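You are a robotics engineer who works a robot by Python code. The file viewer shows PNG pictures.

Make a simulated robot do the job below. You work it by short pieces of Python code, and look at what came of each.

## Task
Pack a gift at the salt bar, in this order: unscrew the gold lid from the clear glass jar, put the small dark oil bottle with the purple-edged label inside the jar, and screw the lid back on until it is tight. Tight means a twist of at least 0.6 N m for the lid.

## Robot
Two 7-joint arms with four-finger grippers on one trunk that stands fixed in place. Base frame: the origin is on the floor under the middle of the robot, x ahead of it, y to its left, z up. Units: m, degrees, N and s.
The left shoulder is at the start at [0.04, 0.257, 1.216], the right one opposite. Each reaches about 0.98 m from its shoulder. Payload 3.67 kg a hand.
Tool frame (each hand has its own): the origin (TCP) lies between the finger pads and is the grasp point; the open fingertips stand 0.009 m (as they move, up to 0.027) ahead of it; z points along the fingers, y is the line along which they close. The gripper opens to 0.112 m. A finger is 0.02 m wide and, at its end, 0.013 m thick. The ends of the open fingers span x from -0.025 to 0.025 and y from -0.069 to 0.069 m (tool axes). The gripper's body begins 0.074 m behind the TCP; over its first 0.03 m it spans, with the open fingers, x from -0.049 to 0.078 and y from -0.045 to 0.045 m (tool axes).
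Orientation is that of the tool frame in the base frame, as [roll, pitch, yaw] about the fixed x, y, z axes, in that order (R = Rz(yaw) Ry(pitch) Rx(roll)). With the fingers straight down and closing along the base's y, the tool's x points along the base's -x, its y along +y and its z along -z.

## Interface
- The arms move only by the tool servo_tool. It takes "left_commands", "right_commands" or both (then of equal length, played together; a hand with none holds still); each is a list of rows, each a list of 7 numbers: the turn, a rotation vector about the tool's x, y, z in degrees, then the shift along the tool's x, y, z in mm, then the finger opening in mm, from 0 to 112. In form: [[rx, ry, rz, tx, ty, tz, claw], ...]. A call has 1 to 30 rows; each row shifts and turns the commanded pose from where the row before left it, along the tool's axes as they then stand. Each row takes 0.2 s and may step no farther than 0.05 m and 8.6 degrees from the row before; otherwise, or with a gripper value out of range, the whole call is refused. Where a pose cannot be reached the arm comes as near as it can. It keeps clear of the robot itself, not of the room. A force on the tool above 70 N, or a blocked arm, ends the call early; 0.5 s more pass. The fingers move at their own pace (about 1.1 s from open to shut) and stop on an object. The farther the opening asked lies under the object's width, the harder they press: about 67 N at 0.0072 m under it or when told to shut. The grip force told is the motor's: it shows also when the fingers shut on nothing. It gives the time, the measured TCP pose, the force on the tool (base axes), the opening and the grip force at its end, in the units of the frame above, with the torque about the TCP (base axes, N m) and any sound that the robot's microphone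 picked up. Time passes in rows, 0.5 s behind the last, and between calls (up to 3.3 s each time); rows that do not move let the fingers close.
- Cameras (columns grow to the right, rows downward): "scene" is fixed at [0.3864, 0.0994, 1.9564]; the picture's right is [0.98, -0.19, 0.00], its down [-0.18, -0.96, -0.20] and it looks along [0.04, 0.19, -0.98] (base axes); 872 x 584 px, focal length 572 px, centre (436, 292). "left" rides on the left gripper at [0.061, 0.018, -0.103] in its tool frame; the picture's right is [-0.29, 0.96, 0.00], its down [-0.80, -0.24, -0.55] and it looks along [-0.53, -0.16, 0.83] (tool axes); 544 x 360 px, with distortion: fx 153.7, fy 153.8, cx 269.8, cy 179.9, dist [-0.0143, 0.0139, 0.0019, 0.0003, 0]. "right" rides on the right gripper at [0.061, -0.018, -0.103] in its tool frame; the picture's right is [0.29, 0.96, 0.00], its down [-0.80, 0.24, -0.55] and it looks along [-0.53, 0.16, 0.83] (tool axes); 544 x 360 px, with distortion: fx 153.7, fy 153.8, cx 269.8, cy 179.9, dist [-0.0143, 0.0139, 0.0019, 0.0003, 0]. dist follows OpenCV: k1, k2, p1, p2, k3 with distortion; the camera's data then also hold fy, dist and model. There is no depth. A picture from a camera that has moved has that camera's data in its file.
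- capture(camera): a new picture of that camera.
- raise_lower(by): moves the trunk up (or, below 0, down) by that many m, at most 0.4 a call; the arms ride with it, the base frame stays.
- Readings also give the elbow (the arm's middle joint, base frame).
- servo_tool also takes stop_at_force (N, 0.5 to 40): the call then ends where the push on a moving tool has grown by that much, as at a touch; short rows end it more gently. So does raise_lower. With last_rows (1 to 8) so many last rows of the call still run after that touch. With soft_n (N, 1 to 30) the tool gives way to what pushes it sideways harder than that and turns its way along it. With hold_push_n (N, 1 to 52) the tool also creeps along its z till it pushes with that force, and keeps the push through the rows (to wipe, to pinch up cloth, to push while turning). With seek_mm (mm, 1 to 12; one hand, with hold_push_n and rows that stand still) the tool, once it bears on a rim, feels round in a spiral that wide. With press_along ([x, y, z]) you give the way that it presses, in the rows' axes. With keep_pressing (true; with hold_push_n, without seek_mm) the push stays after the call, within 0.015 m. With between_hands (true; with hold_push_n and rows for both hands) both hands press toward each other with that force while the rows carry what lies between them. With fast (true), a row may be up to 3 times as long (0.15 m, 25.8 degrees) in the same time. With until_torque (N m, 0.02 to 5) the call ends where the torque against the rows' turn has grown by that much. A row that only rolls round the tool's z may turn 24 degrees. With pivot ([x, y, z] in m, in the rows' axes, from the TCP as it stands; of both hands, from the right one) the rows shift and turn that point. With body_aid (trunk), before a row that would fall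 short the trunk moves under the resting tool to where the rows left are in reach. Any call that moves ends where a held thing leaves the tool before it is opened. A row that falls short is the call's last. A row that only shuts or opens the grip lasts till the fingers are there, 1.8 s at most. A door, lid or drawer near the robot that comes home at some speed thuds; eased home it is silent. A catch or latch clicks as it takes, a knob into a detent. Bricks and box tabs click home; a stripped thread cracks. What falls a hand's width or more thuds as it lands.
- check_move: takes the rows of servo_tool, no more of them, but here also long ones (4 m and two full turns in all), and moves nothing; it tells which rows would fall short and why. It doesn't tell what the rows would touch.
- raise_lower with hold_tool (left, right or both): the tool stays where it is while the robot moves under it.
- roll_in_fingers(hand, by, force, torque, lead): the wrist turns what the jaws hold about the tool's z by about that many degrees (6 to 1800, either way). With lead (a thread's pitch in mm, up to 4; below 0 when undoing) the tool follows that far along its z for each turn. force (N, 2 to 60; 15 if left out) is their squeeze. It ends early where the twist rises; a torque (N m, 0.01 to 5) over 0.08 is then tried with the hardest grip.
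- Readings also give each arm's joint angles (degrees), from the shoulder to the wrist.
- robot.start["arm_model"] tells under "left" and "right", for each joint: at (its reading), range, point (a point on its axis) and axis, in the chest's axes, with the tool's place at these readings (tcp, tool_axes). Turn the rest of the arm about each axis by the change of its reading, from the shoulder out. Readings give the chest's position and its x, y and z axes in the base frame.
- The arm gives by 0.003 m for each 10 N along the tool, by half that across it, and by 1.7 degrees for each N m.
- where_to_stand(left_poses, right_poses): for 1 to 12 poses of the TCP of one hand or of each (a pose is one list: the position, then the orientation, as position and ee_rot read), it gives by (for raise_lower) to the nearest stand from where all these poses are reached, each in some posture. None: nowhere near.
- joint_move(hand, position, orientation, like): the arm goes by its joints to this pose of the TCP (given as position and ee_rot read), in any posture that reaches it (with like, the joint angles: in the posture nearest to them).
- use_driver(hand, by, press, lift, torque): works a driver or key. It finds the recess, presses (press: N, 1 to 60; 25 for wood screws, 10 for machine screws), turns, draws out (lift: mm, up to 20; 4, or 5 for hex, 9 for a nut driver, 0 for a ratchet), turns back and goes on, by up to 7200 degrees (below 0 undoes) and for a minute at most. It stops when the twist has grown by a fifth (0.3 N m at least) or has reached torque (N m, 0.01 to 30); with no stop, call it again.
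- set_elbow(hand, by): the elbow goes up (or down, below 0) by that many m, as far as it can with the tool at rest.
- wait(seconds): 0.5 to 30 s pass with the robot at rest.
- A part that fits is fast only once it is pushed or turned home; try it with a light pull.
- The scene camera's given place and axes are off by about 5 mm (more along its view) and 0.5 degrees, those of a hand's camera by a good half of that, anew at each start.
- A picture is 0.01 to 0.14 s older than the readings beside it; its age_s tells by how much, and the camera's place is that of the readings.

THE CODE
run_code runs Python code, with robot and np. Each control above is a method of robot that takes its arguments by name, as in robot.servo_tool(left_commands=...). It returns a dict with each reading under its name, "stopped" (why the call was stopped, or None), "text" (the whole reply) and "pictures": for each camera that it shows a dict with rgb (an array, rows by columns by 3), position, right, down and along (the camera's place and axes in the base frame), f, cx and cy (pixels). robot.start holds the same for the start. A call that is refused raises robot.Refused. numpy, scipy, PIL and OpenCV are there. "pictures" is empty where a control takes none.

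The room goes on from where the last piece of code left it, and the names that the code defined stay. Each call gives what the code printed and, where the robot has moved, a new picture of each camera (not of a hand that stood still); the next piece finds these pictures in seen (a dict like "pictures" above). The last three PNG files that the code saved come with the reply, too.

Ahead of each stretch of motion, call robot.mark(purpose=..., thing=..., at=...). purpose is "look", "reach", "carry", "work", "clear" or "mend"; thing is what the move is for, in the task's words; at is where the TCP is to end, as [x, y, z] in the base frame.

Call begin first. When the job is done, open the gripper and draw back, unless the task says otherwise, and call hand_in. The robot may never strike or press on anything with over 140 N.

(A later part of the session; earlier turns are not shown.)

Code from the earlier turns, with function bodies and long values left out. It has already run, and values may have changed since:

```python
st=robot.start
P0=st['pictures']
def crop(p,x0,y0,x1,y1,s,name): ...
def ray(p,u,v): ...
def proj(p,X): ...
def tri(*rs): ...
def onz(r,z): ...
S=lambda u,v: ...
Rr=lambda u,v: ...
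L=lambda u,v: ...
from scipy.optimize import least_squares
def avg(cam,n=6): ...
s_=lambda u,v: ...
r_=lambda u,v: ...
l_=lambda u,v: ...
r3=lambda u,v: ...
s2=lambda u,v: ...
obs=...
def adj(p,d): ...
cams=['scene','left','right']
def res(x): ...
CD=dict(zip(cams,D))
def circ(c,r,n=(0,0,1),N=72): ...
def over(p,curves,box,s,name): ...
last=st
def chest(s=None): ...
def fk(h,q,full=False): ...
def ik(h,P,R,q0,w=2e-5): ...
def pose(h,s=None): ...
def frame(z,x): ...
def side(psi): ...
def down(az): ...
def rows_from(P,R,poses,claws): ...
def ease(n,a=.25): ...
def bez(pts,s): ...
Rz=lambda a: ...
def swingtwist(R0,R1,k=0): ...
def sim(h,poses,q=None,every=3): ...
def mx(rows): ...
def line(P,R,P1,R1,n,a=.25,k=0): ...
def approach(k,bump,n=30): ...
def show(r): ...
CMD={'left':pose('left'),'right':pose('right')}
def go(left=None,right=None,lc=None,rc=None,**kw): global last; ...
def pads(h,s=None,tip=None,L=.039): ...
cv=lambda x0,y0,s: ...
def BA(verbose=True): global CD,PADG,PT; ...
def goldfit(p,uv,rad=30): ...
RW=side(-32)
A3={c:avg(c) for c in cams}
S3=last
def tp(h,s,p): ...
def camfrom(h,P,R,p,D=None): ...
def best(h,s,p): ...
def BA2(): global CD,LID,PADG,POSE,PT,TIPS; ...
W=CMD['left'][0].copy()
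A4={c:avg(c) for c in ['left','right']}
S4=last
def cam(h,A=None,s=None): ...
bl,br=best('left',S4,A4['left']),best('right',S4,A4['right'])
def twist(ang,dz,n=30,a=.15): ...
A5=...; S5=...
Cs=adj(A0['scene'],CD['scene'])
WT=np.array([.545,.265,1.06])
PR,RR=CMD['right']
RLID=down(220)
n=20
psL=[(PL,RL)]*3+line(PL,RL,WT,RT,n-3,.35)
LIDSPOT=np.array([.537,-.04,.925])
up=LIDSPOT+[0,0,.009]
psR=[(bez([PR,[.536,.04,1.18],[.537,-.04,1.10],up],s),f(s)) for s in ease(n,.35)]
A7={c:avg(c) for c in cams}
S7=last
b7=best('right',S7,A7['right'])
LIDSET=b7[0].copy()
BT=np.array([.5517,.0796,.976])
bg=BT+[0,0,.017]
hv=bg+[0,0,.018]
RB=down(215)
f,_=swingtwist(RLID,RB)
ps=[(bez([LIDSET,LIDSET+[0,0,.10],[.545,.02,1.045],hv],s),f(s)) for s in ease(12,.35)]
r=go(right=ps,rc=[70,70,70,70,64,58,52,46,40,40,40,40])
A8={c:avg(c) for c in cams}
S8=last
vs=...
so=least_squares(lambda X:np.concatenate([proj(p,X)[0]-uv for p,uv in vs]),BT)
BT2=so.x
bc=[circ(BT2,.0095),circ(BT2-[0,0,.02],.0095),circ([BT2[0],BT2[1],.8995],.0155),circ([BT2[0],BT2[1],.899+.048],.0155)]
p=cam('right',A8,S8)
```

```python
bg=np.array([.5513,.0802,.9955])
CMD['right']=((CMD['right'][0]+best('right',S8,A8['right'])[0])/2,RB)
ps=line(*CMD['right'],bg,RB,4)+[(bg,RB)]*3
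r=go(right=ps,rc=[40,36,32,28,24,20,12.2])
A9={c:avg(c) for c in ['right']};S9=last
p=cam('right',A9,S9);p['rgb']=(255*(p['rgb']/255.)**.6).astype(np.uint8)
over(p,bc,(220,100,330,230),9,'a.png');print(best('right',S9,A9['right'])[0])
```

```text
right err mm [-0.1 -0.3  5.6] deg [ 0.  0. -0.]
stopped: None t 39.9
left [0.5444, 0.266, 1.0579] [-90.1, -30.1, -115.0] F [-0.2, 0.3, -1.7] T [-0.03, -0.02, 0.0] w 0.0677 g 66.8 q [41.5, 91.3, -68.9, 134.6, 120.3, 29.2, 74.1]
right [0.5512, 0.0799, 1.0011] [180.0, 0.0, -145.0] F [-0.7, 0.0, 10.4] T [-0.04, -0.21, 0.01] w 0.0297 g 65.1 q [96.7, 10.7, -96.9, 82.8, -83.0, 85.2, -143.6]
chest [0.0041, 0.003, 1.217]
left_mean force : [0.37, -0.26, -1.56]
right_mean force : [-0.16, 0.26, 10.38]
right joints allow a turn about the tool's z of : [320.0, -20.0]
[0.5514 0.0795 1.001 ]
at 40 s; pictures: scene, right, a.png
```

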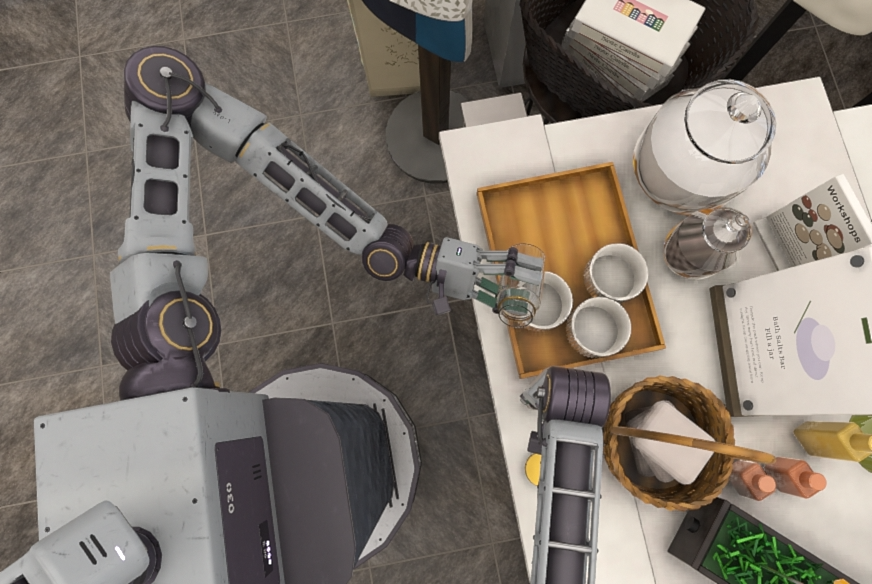

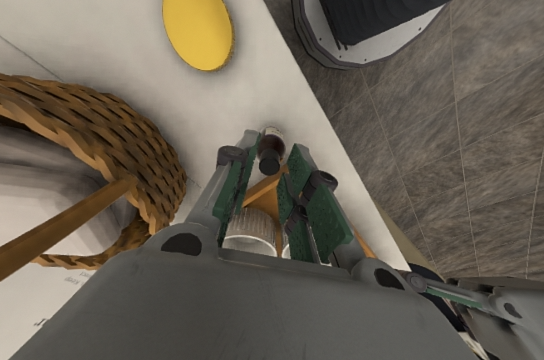

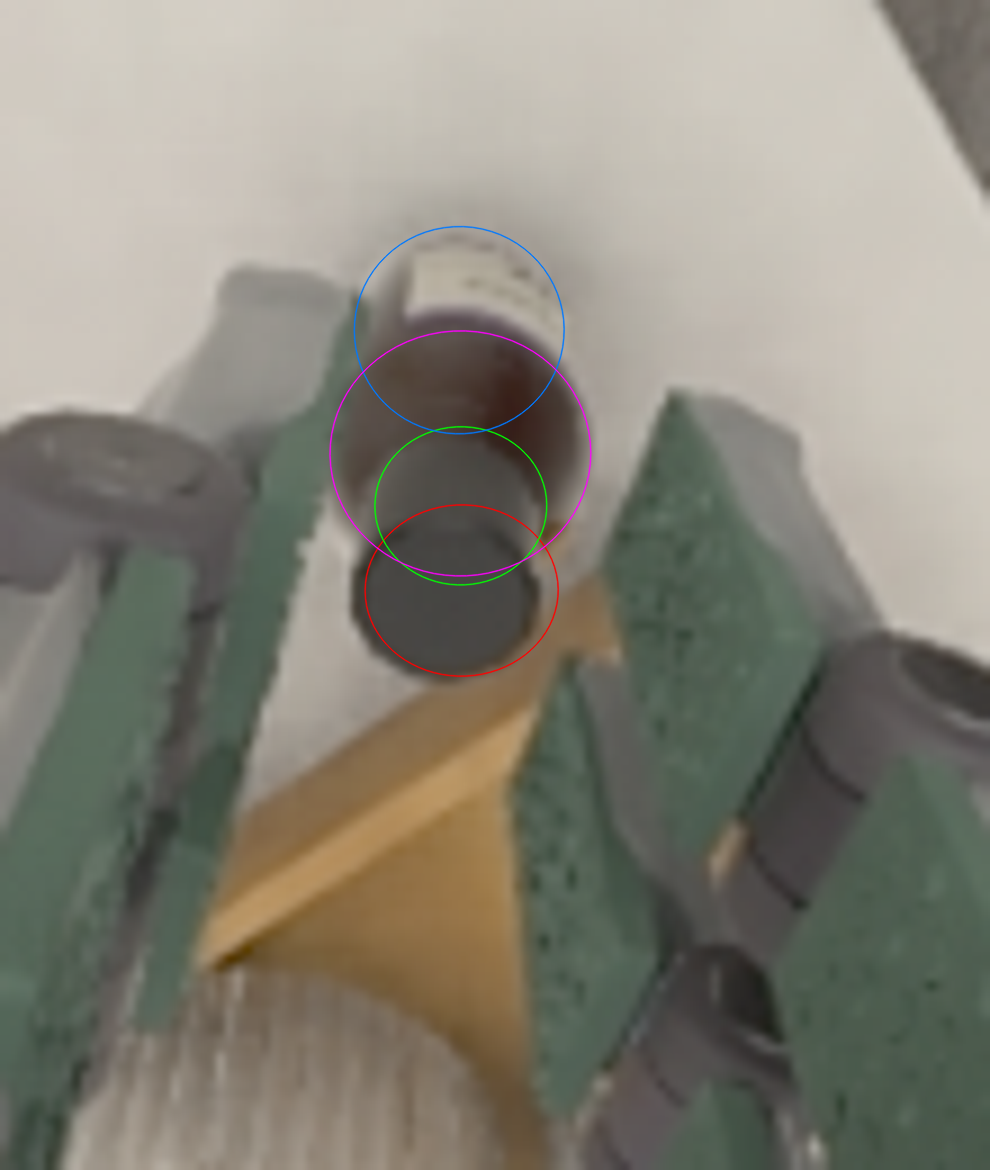

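```python
bl=best('left',S8,A8['left']);bl7=best('left',S7,A7['left']);print(bl[0],bl7[0])
PLt=(bl[0]*2+WT)/3;RLt=bl[1]
ax=RLt[:,0];mouth=PLt+RLt@[.0675,-.0008,0];dn=RLt[:,1];print(mouth,ax,dn)
LB=.1015
sw,_=swingtwist(RB,frame(-ax,[1,0,0]));RI=sw(54/60,0)
b0=bg-[0,0,LB]
bpre=mouth+dn*.0015-RI[:,2]*.02
n=20;ps=[]
for s in ease(n,.35):
    b=bez([b0,b0+[0,0,.14],bpre-RI[:,2]*.05,bpre],s);u=np.clip((s-.08)/.92,0,1);R=sw(54/60*(u*u*(3-2*u)),0);ps.append((b-R[:,2]*LB,R))
    d=RLt.T@(b-mouth);print(b.round(3),ps[-1][0].round(3),'in mouth frame',d.round(3))
print(mx(rows_from(*CMD['right'],ps,12.2)))
print(robot.check_move(right_commands=rows_from(*CMD['right'],ps,12.2))['text'])
assert all((RLt.T@(p+R[:,2]*LB-mouth))[0]>.015 for p,R in ps)
fin=mouth+dn*.003-RI[:,2]*.033
robot.mark(purpose='carry',thing='small dark oil bottle',at=[float(v) for v in fin])
r=go(right=ps,rc=12.2)
A10={c:avg(c) for c in cams};S10=last
br=best('right',S10,A10['right'])
def bcirc(P,R): return [circ(P+R[:,2]*(LB-.081),.0095,R[:,2]),circ(P+R[:,2]*LB,.0155,R[:,2]),circ(P+R[:,2]*(LB-.048),.0155,R[:,2])]
mc=[circ(mouth,.024,ax),circ(mouth-ax*.0155,.030,ax)]
over(cam('right',A10),bcirc(*br)+mc,(220,80,330,200),9,'a.png')
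over(cam('left',A10),bcirc(*br)+mc,(120,0,370,200),6,'b.png')
over(adj(A10['scene'],CD['scene']),bcirc(*br)+mc,(450,260,560,380),9,'c.png')
```

```text
[0.5452 0.2659 1.0581] [0.5454 0.2657 1.0581]
[0.5206 0.213  1.0933] [-0.3654 -0.7841  0.5016] [-0.2131 -0.4541 -0.8651]
[0.551 0.08  0.896] [0.551 0.08  0.998] in mouth frame [-0.006  0.224  0.084]
[0.551 0.08  0.903] [0.551 0.08  1.005] in mouth frame [-0.002  0.218  0.084]
[0.551 0.081 0.914] [0.551 0.081 1.016] in mouth frame [0.003 0.208 0.084]
[0.55  0.082 0.93 ] [0.55  0.082 1.031] in mouth frame [0.01  0.195 0.082]
[0.549 0.084 0.949] [0.548 0.083 1.051] in mouth frame [0.018 0.177 0.08 ]
[0.546 0.089 0.972] [0.544 0.085 1.073] in mouth frame [0.027 0.156 0.076]
[0.542 0.095 0.996] [0.537 0.086 1.097] in mouth frame [0.036 0.133 0.069]
[0.537 0.104 1.021] [0.529 0.087 1.121] in mouth frame [0.043 0.108 0.061]
[0.531 0.114 1.043] [0.519 0.087 1.14 ] in mouth frame [0.048 0.086 0.052]
[0.526 0.125 1.062] [0.509 0.089 1.156] in mouth frame [0.051 0.065 0.042]
[0.521 0.137 1.079] [0.499 0.091 1.166] in mouth frame [0.052 0.047 0.032]
[0.516 0.149 1.092] [0.491 0.094 1.173] in mouth frame [0.051 0.031 0.023]
[0.513 0.161 1.101] [0.484 0.098 1.176] in mouth frame [0.048 0.018 0.015]
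[0.511 0.172 1.107] [0.479 0.104 1.175] in mouth frame [0.043 0.009 0.009]
[0.51  0.18  1.109] [0.477 0.109 1.173] in mouth frame [0.037 0.004 0.004]
[0.511 0.187 1.109] [0.477 0.114 1.17 ] in mouth frame [0.032 0.001 0.002]
[0.511 0.192 1.107] [0.477 0.118 1.168] in mouth frame [ 0.027 -0.001  0.001]
[0.512 0.195 1.106] [0.478 0.121 1.165] in mouth frame [ 0.023 -0.001  0.   ]
[0.513 0.197 1.104] [0.479 0.123 1.164] in mouth frame [ 0.021 -0.001  0.   ]
[0.513 0.198 1.104] [0.479 0.123 1.164] in mouth frame [ 0.02  -0.001 -0.   ]
(np.float64(6.744495826024608), np.float64(25.33164808614094))
every row is in reach
Traceback (most recent call last):
  File "code26", line 15, in <module>
    assert all((RLt.T@(p+R[:,2]*LB-mouth))[0]>.015 for p,R in ps)
           ~~~^^^^^^^^^^^^^^^^^^^^^^^^^^^^^^^^^^^^^^^^^^^^^^^^^^^
AssertionError
at 40 s; pictures: scene
```

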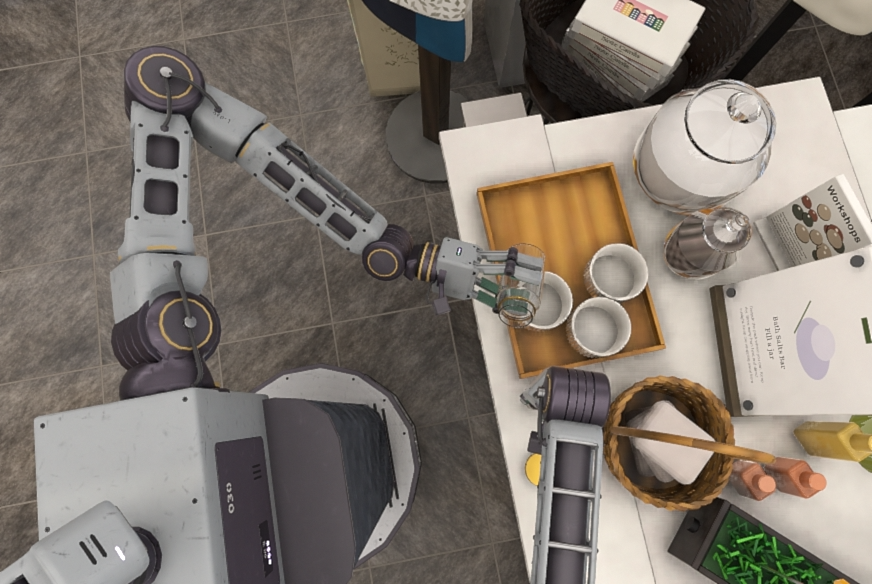

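```python
fin=mouth+dn*.003-RI[:,2]*.033
robot.mark(purpose='carry',thing='small dark oil bottle',at=[float(v) for v in fin])
r=go(right=ps,rc=12.2)
A10={c:avg(c) for c in cams};S10=last
br=best('right',S10,A10['right']);print(br[0],ps[-1][0])
def bcirc(P,R): return [circ(P+R[:,2]*(LB-.081),.0095,R[:,2]),circ(P+R[:,2]*LB,.0155,R[:,2]),circ(P+R[:,2]*(LB-.048),.0155,R[:,2])]
mc=[circ(mouth,.024,ax),circ(mouth-ax*.0155,.030,ax)]
over(cam('right',A10),bcirc(*br)+mc,(220,80,330,200),9,'a.png')
over(cam('left',A10),bcirc(*br)+mc,(120,0,370,200),6,'b.png')
over(adj(A10['scene'],CD['scene']),bcirc(*br)+mc,(450,260,560,380),9,'c.png')
```

```text
right err mm [-1.4 -0.2  1.4] deg [-0.17  0.15  0.22]
stopped: None t 44.1
left [0.5447, 0.2659, 1.0578] [-90.1, -30.1, -115.0] F [0.5, -0.2, -2.0] T [-0.03, -0.03, 0.0] w 0.0677 g 67.0 q [41.6, 91.5, -68.8, 134.7, 120.4, 29.1, 74.2]
right [0.4774, 0.1231, 1.165] [145.7, 44.2, -159.1] F [-0.4, 0.4, -0.2] T [-0.07, 0.01, 0.02] w 0.0297 g 64.3 q [94.3, 35.7, -81.7, 121.6, -104.8, 47.9, -120.8]
chest [0.0037, 0.0011, 1.2153]
right joints allow a turn about the tool's z of : [330.0, -50.0]
[0.4773 0.1223 1.1652] [0.4788 0.1233 1.1636]
at 44 s; pictures: scene, right, a.png, b.png, c.png
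```

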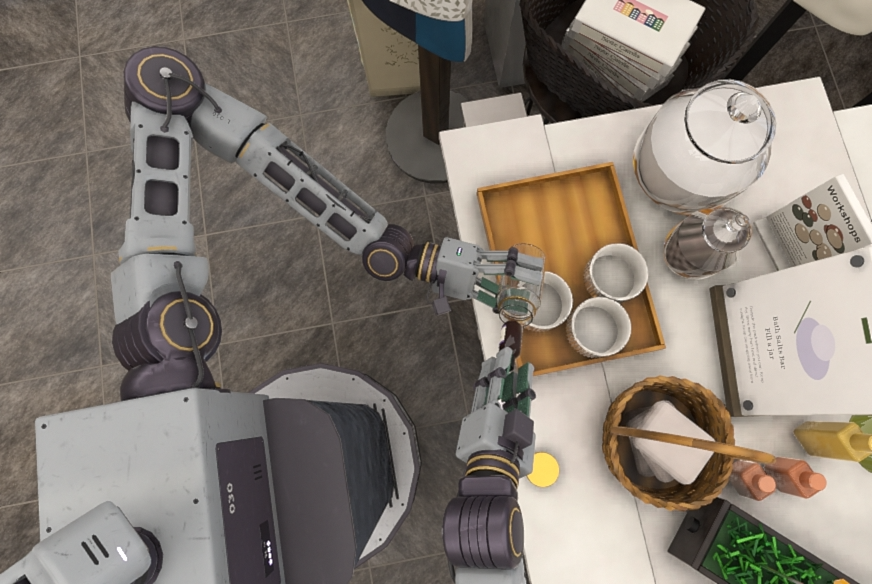

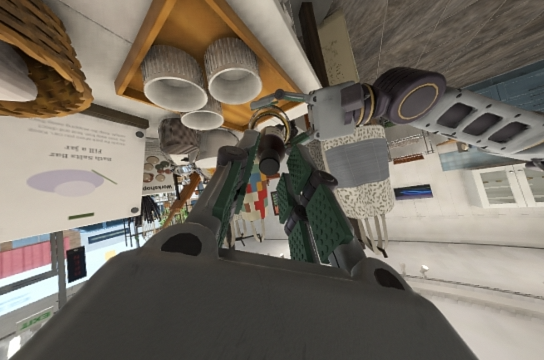

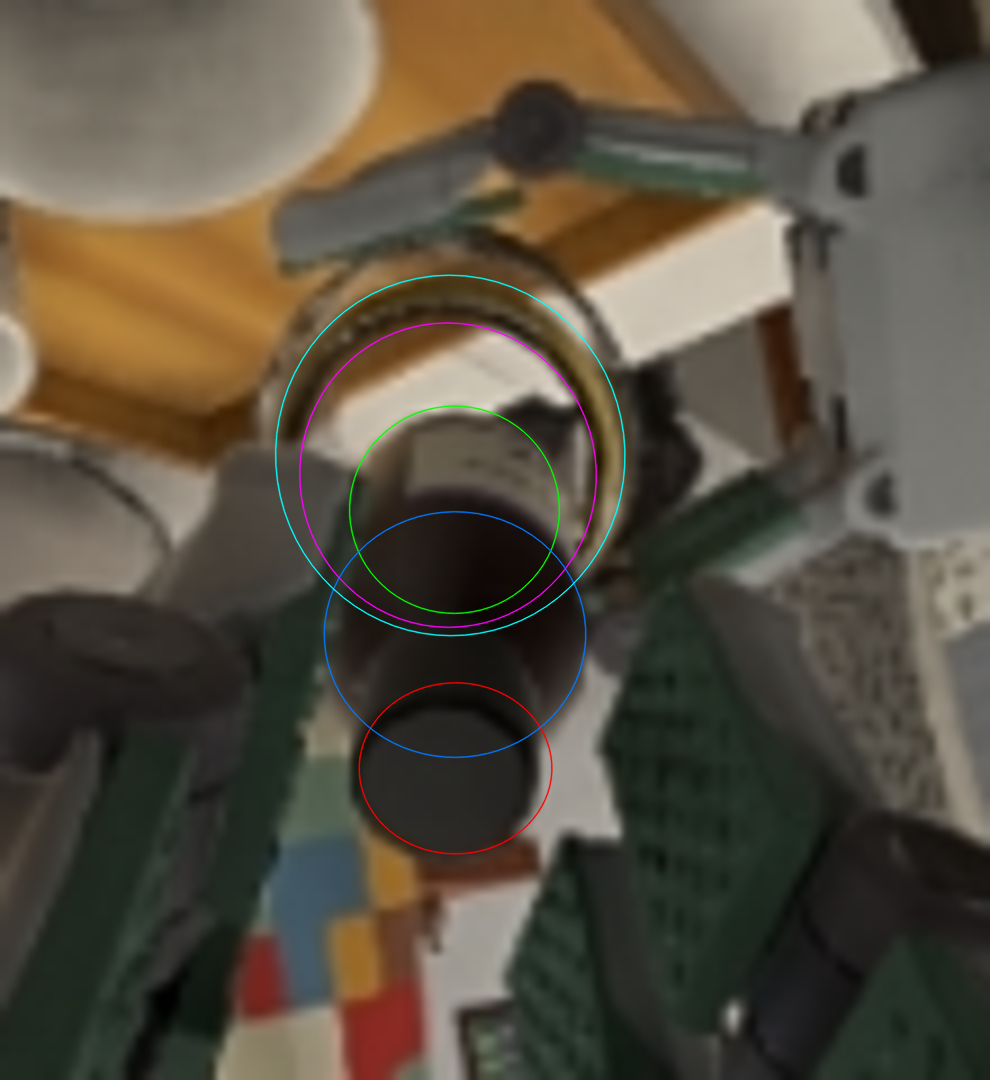

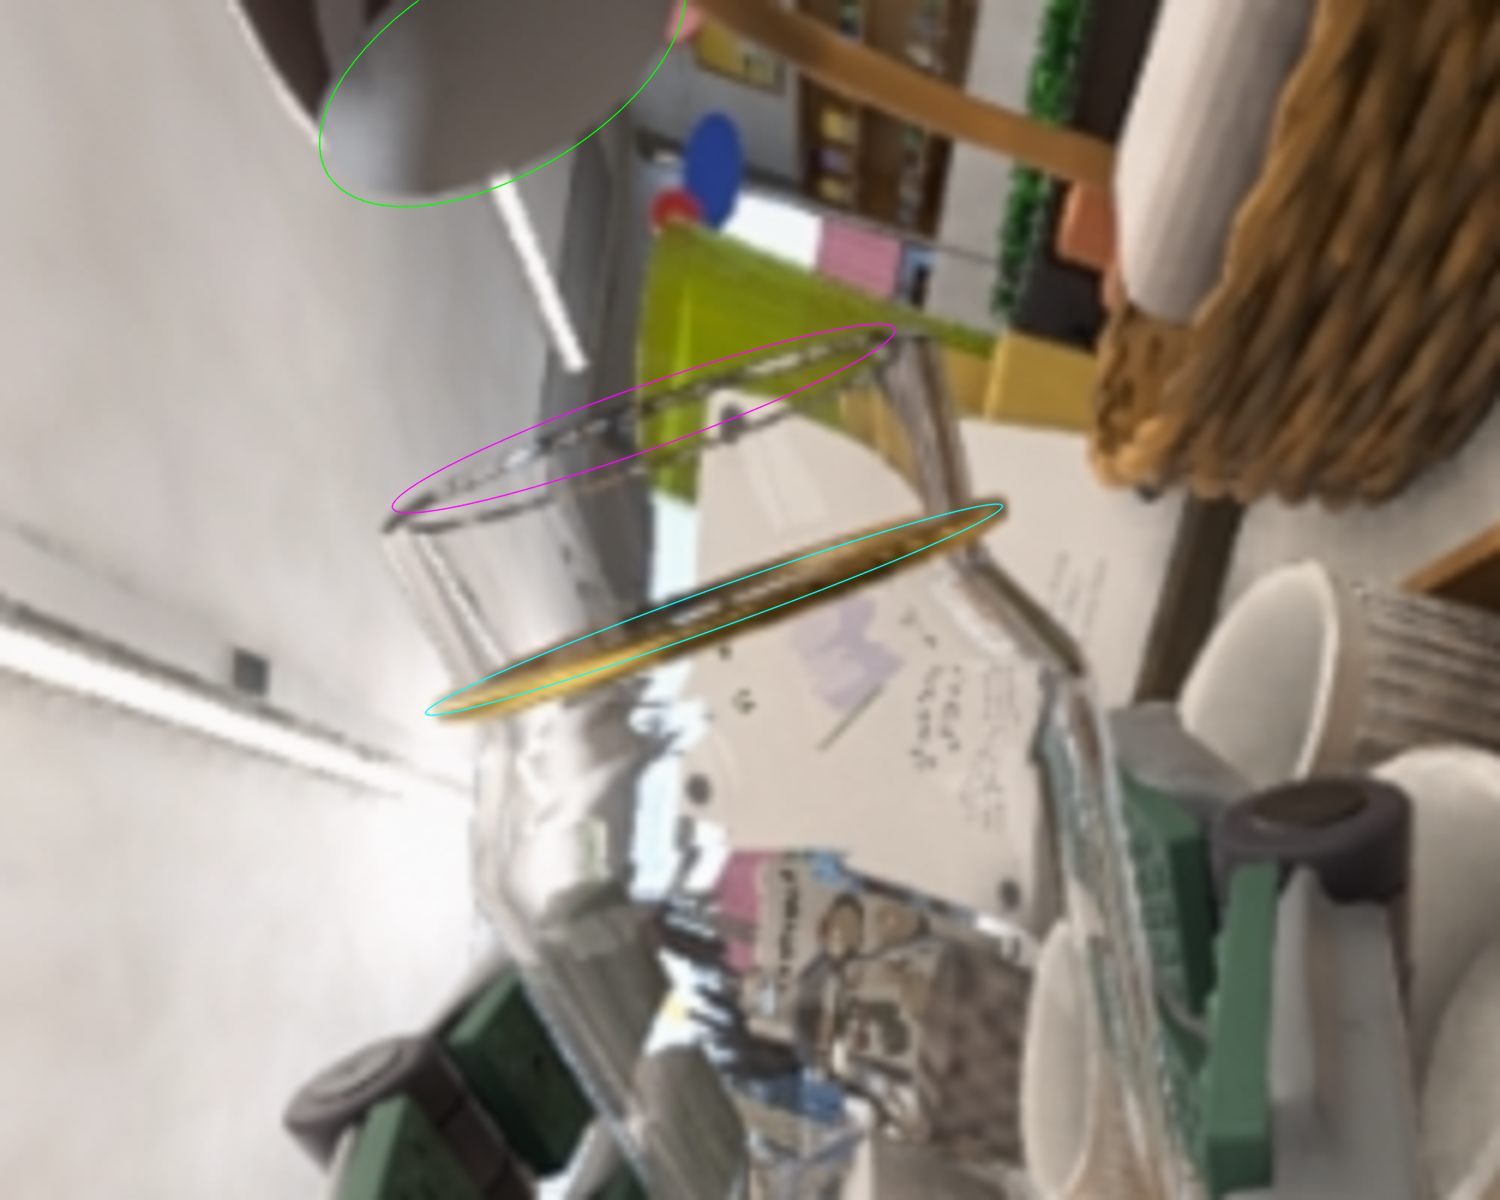

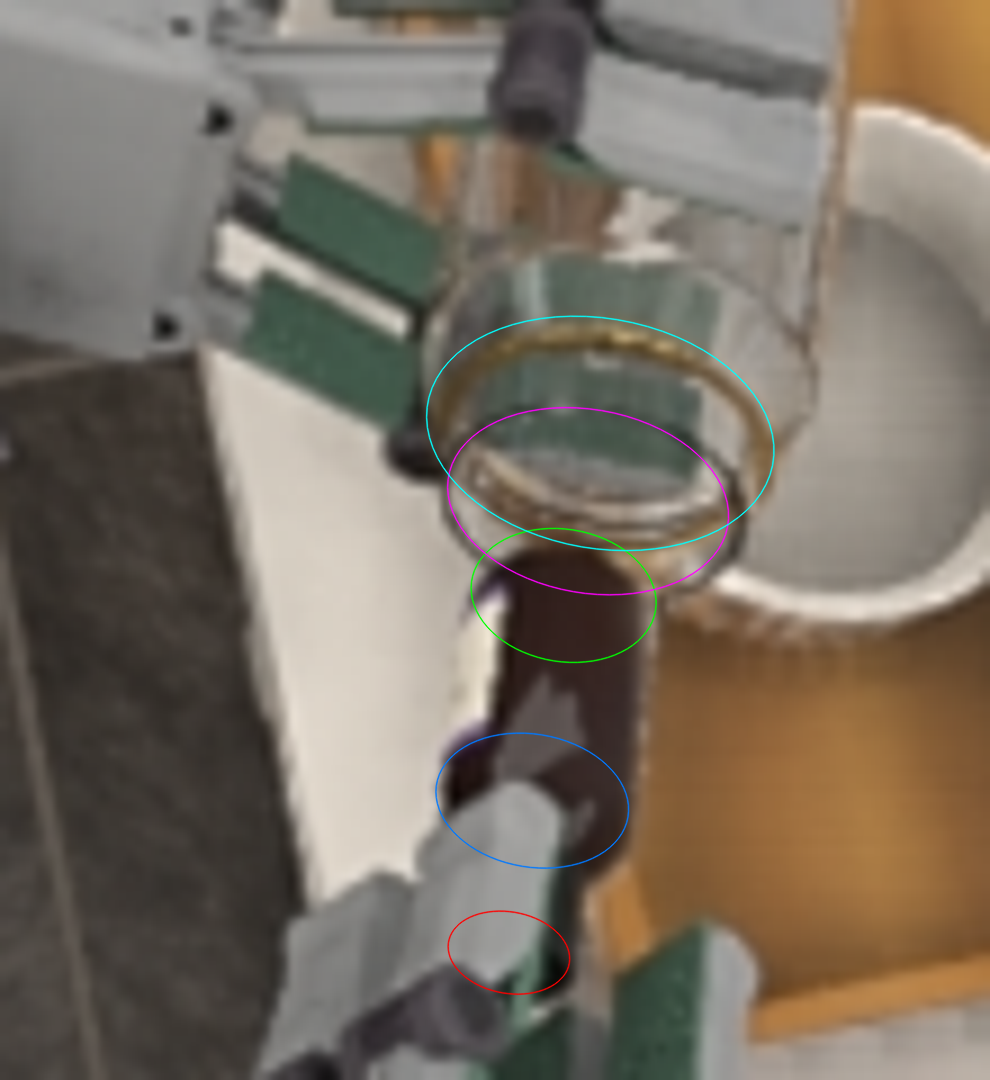

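```python
CMD['right']=(br[0].copy(),RI)
P=br[0];mid=mouth+dn*.0015-RI[:,2]*LB
ps=[(bez([P,mid,fin],s),RI) for s in ease(14,.2)]
r=go(right=ps,rc=12.2,stop_at_force=3)
A11={c:avg(c) for c in cams};S11=last
br=best('right',S11,A11['right']);print(br[0],ps[-1][0])
over(cam('left',A11),bcirc(*br)+mc,(120,0,370,250),5,'b.png')
over(adj(A11['scene'],CD['scene']),[],(450,230,560,380),8,'c.png')
```

```text
right err mm [ 1.8 -0.7 -0.7] deg [-0.24  0.12  0.05]
stopped: None t 48.5
left [0.5447, 0.266, 1.0578] [-90.1, -30.1, -115.0] F [-0.3, 0.4, -1.5] T [-0.03, 0.0, 0.01] w 0.0677 g 67.2 q [41.5, 91.4, -68.9, 134.7, 120.3, 29.2, 74.2]
right [0.5105, 0.1868, 1.1094] [145.8, 44.2, -159.2] F [0.7, 0.6, -0.8] T [-0.02, 0.04, 0.04] w 0.0297 g 64.7 q [90.5, 24.6, -86.7, 110.9, -113.2, 43.9, -118.8]
chest [0.0045, 0.0017, 1.2146]
right joints allow a turn about the tool's z of : [330.0, -140.0]
[0.5104 0.1868 1.1096] [0.5087 0.1875 1.1101]
at 49 s; pictures: scene, right, b.png, c.png
```

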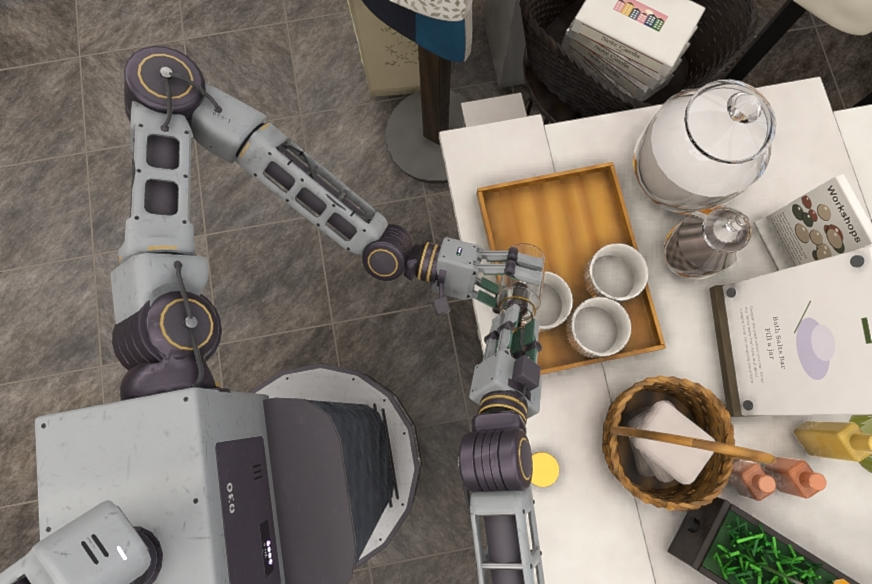

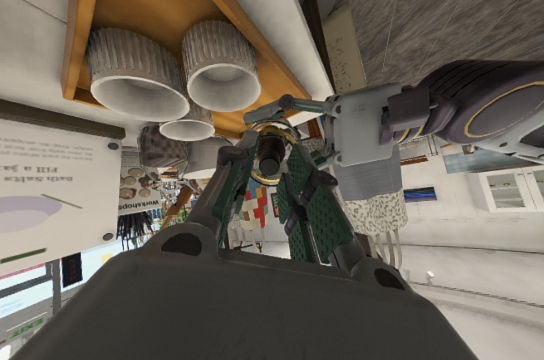

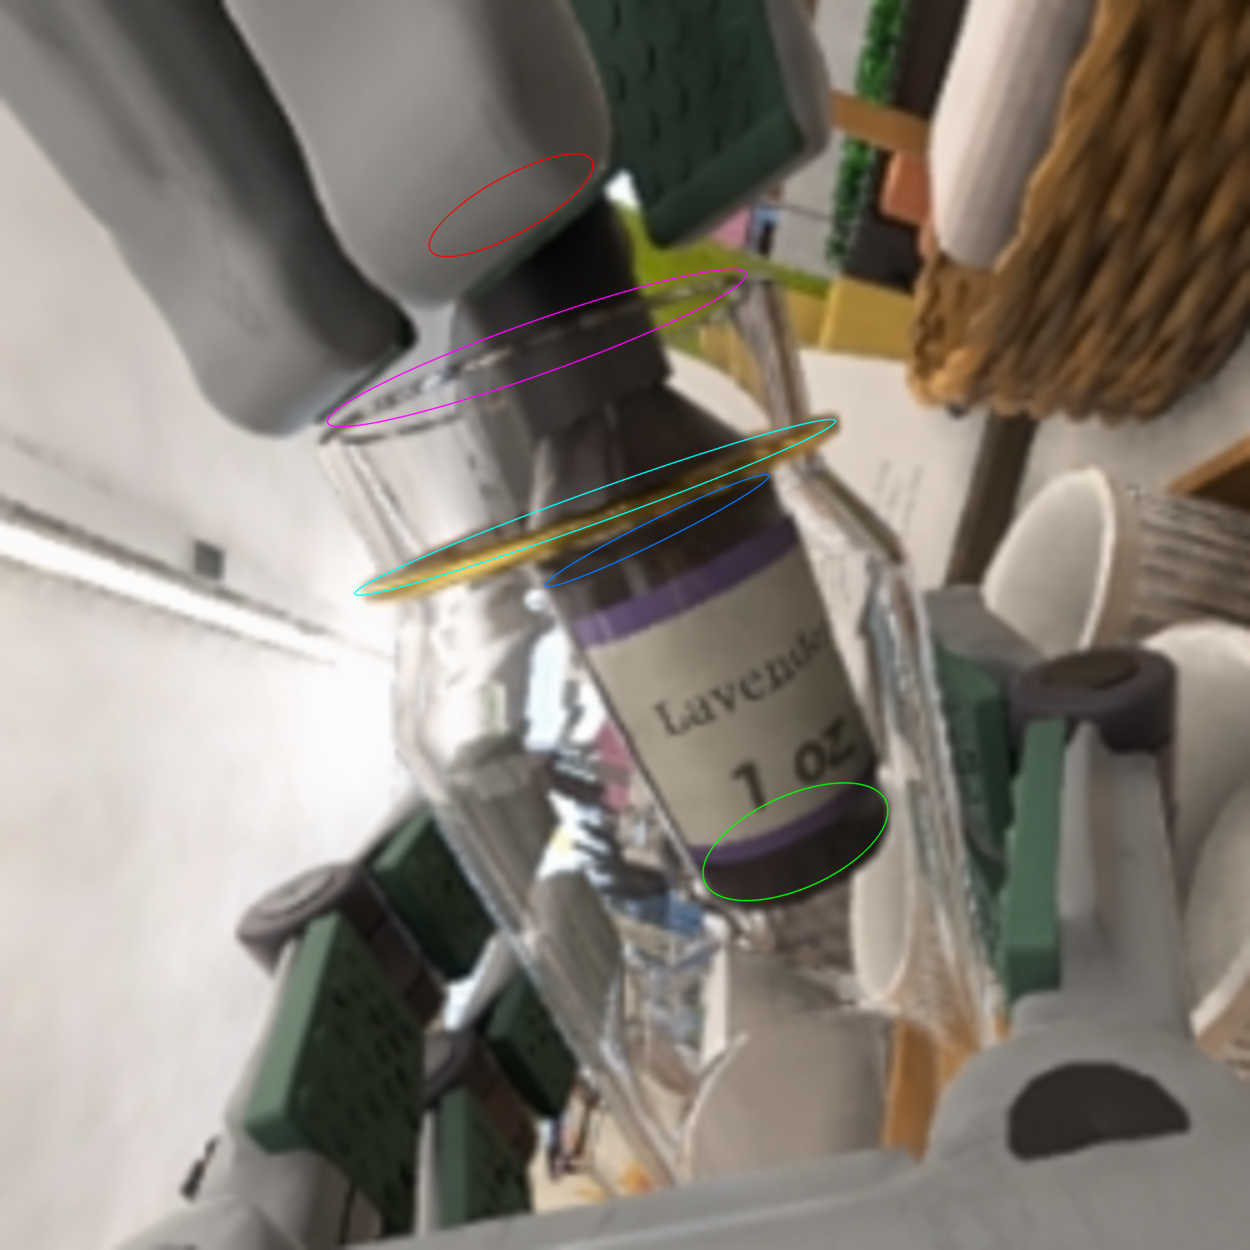

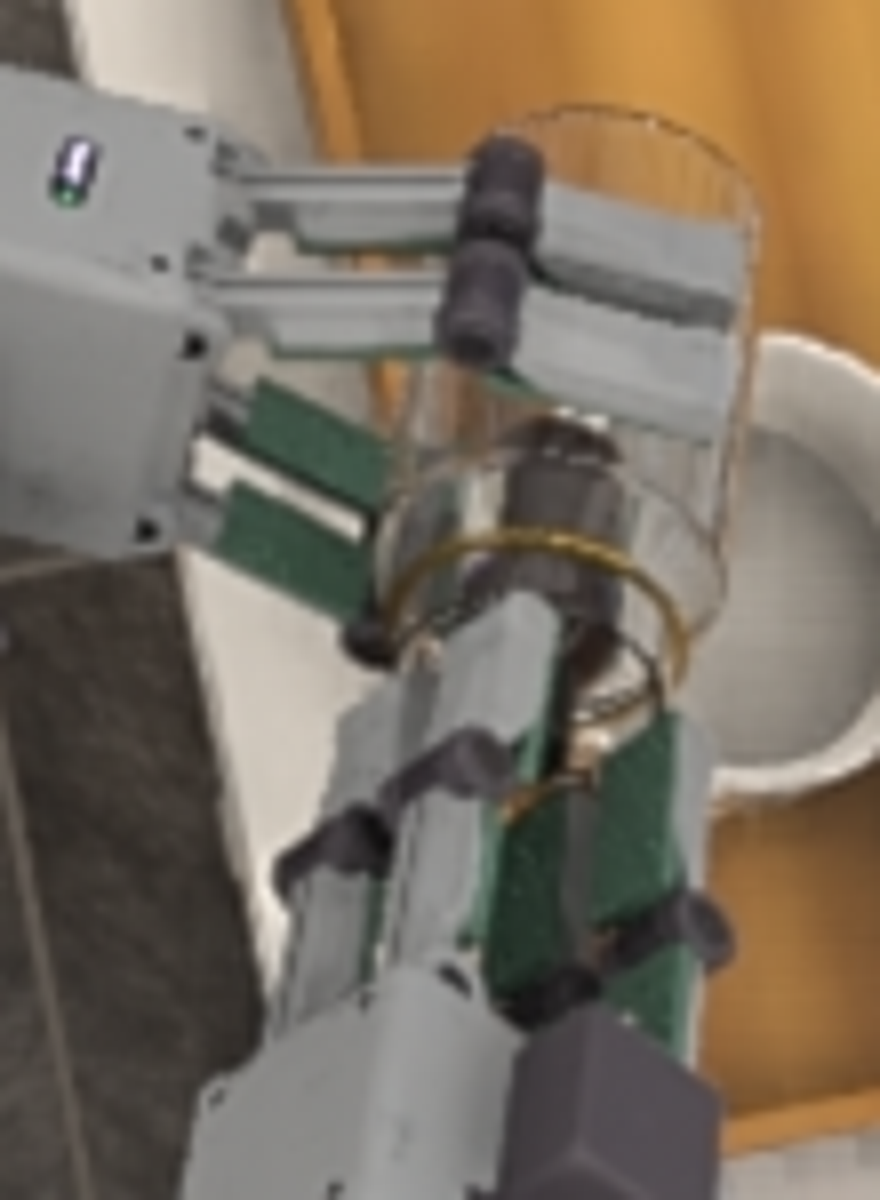

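```python
robot.mark(purpose='clear',thing='small dark oil bottle',at=[float(v) for v in fin])
r=go(right=[CMD['right']],rc=42)
A12={c:avg(c) for c in ['left']};S12=last
crop(A12['left'],120,0,370,250,5,'b.png')
```

```text
right err mm [ 2.2 -0.4 -0.4] deg [-0.28  0.22  0.25]
stopped: None t 49.2
left [0.5446, 0.2661, 1.0575] [-90.2, -30.1, -115.0] F [-0.1, -0.4, -1.6] T [0.02, 0.01, 0.03] w 0.0677 g 66.2 q [41.5, 91.4, -68.9, 134.7, 120.4, 29.2, 74.1]
right [0.5109, 0.1871, 1.1097] [145.8, 44.1, -159.0] F [-0.4, -0.2, -0.4] T [-0.01, -0.03, -0.03] w 0.0427 g 0.1 q [90.6, 24.6, -86.7, 110.8, -112.9, 44.0, -118.9]
chest [0.0045, 0.0017, 1.2146]
left_mean force : [0.0, -0.26, -2.02]
right_mean force : [-0.25, 0.0, -0.82]
right joints allow a turn about the tool's z of : [330.0, -140.0]
at 49 s; pictures: scene, right, b.png
```

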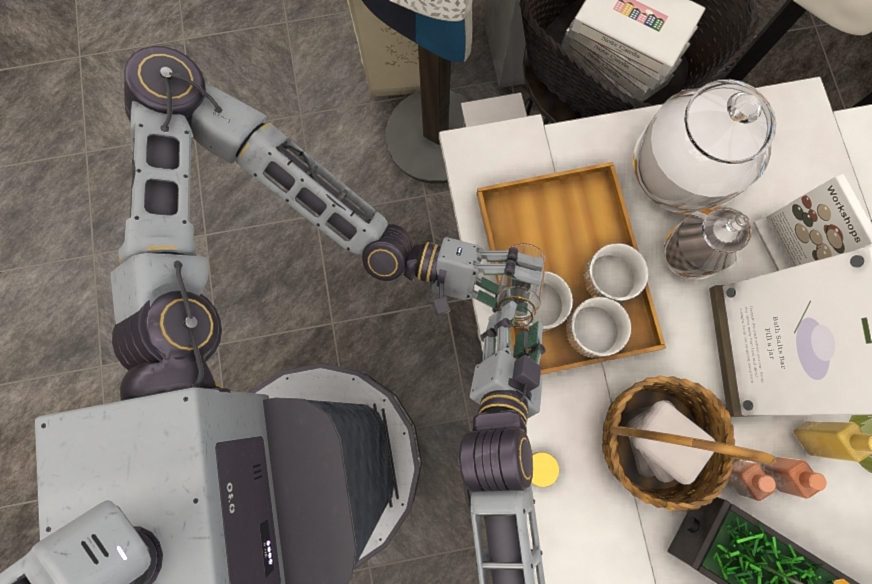

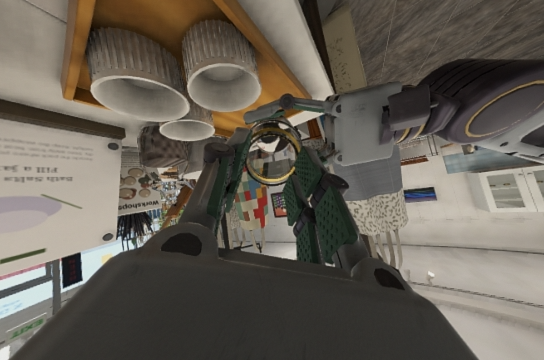

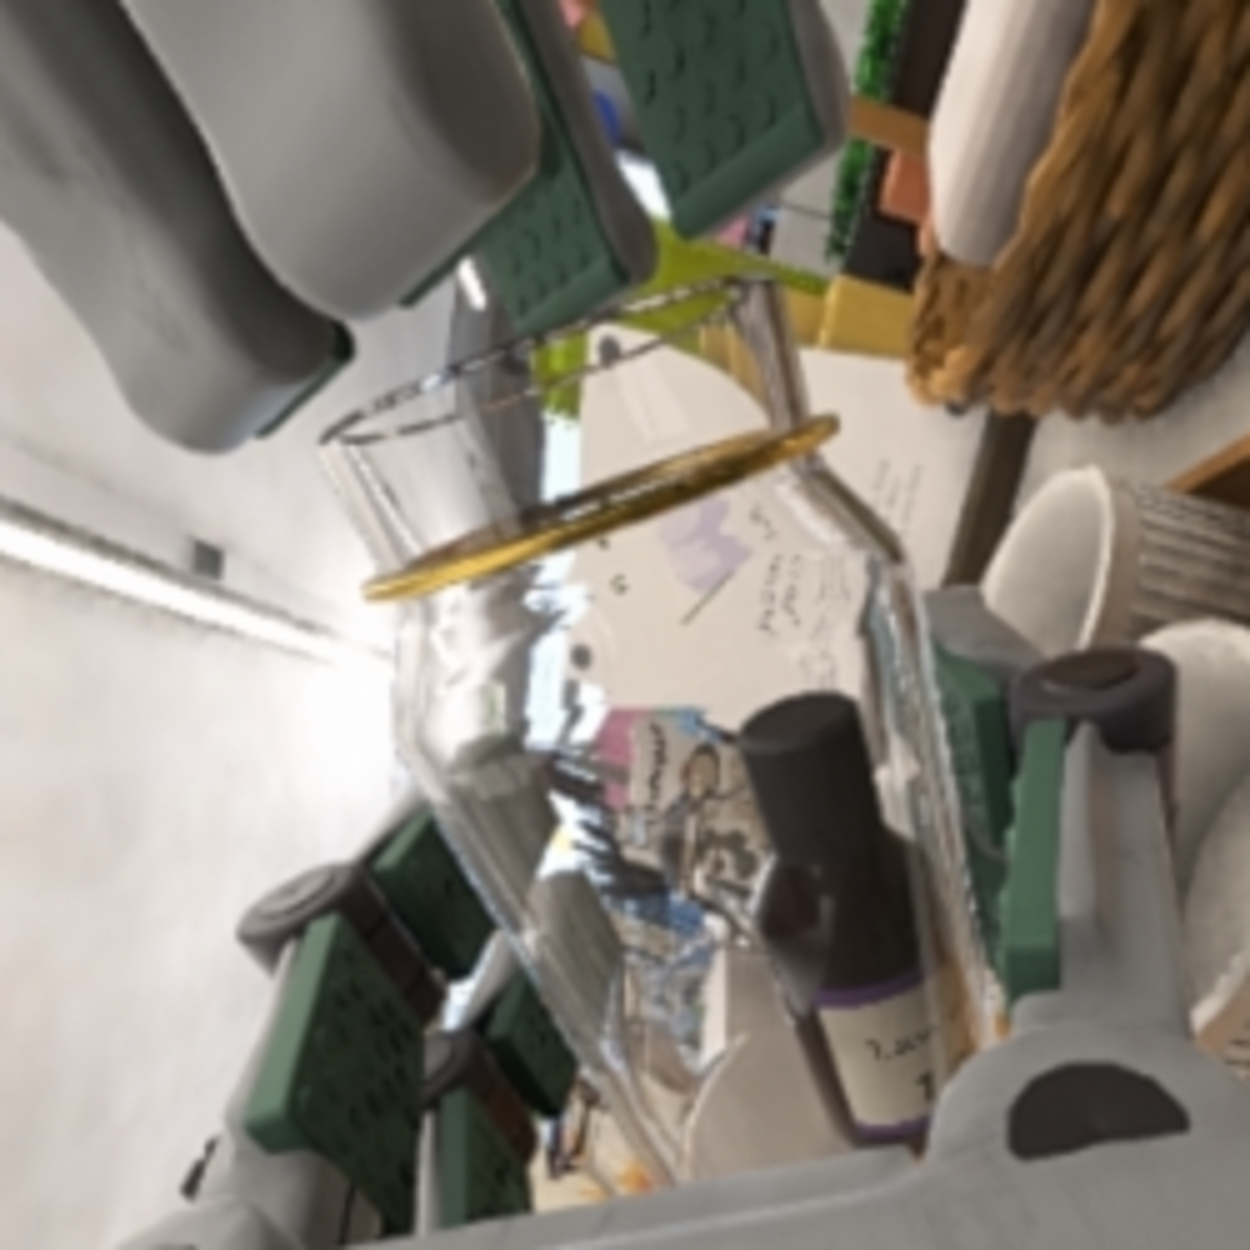

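```python
CMD['right']=(br[0].copy(),RI)
PR,RR=CMD['right'];PL,RL=CMD['left']
hv=LIDSET+[0,0,.02];n=20
f,tw=swingtwist(RR,RLID)
sm=lambda u:(lambda v:v*v*(3-2*v))(np.clip(u,0,1))
psR=[(bez([PR,PR-RR[:,2]*.09,hv+[-.005,0,.12],hv],s),f(sm((s-.03)/.92))) for s in ease(n,.35)]
fl,_=swingtwist(RL,RW)
psL=[(PL,RL)]*2+[(PL+(W-PL)*s**1.5,fl(s)) for s in ease(n-2,.4)]
print(mx(rows_from(PR,RR,psR,72)),[round(float(np.linalg.norm(a[0]-(b[0]+b[1][:,0]*.067))),3) for a,b in zip(psR,psL)])
ck=robot.check_move(left_commands=rows_from(PL,RL,psL,55),right_commands=rows_from(PR,RR,psR,74))['text'];print(ck)
if ck.startswith('every'):
    robot.mark(purpose='reach',thing='gold lid',at=[float(v) for v in LIDSET])
    r=go(left=psL,lc=55,right=psR,rc=[42]*4+[46,50,54,58,62,66,70,74]+[74]*8)
    A13={c:avg(c) for c in cams};S13=last
    print(best('right',S13,A13['right'])[0],hv)
    crop(A13['right'],210,100,330,220,9,'a.png');crop(A7['right'],210,100,330,220,9,'b.png')
```

```text
(np.float64(6.747501726568344), np.float64(28.015806399949433)) [0.033, 0.038, 0.045, 0.055, 0.067, 0.081, 0.099, 0.119, 0.14, 0.162, 0.184, 0.206, 0.227, 0.246, 0.26, 0.271, 0.279, 0.284, 0.287, 0.288]
every row is in reach
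left err mm [-0.9  0.4  1. ] deg [0.18 0.09 0.  ]
right err mm [-0.5  1.2 -1.2] deg [-0.06  0.08  0.  ]
stopped: None t 53.4
left [0.5333, 0.1839, 1.0636] [-148.0, -89.8, -64.0] F [0.5, 0.9, -1.8] T [0.01, 0.0, -0.02] w 0.0677 g 67.3 q [40.6, 82.7, -66.7, 136.8, 129.5, 26.8, 119.8]
right [0.538, -0.0373, 0.9448] [-180.0, -0.1, -140.0] F [0.2, 0.2, 0.1] T [-0.02, 0.0, 0.0] w 0.0745 g 0.0 q [93.9, 28.6, -100.8, 98.4, -88.0, 80.7, -150.7]
chest [0.0048, 0.0016, 1.2149]
left joints allow a turn about the tool's z of : [290.0, -50.0]
right joints allow a turn about the tool's z of : [320.0, -20.0]
[ 0.5378 -0.0374  0.9453] [ 0.5385 -0.0385  0.946 ]
at 53 s; pictures: scene, right, left, a.png, b.png
```

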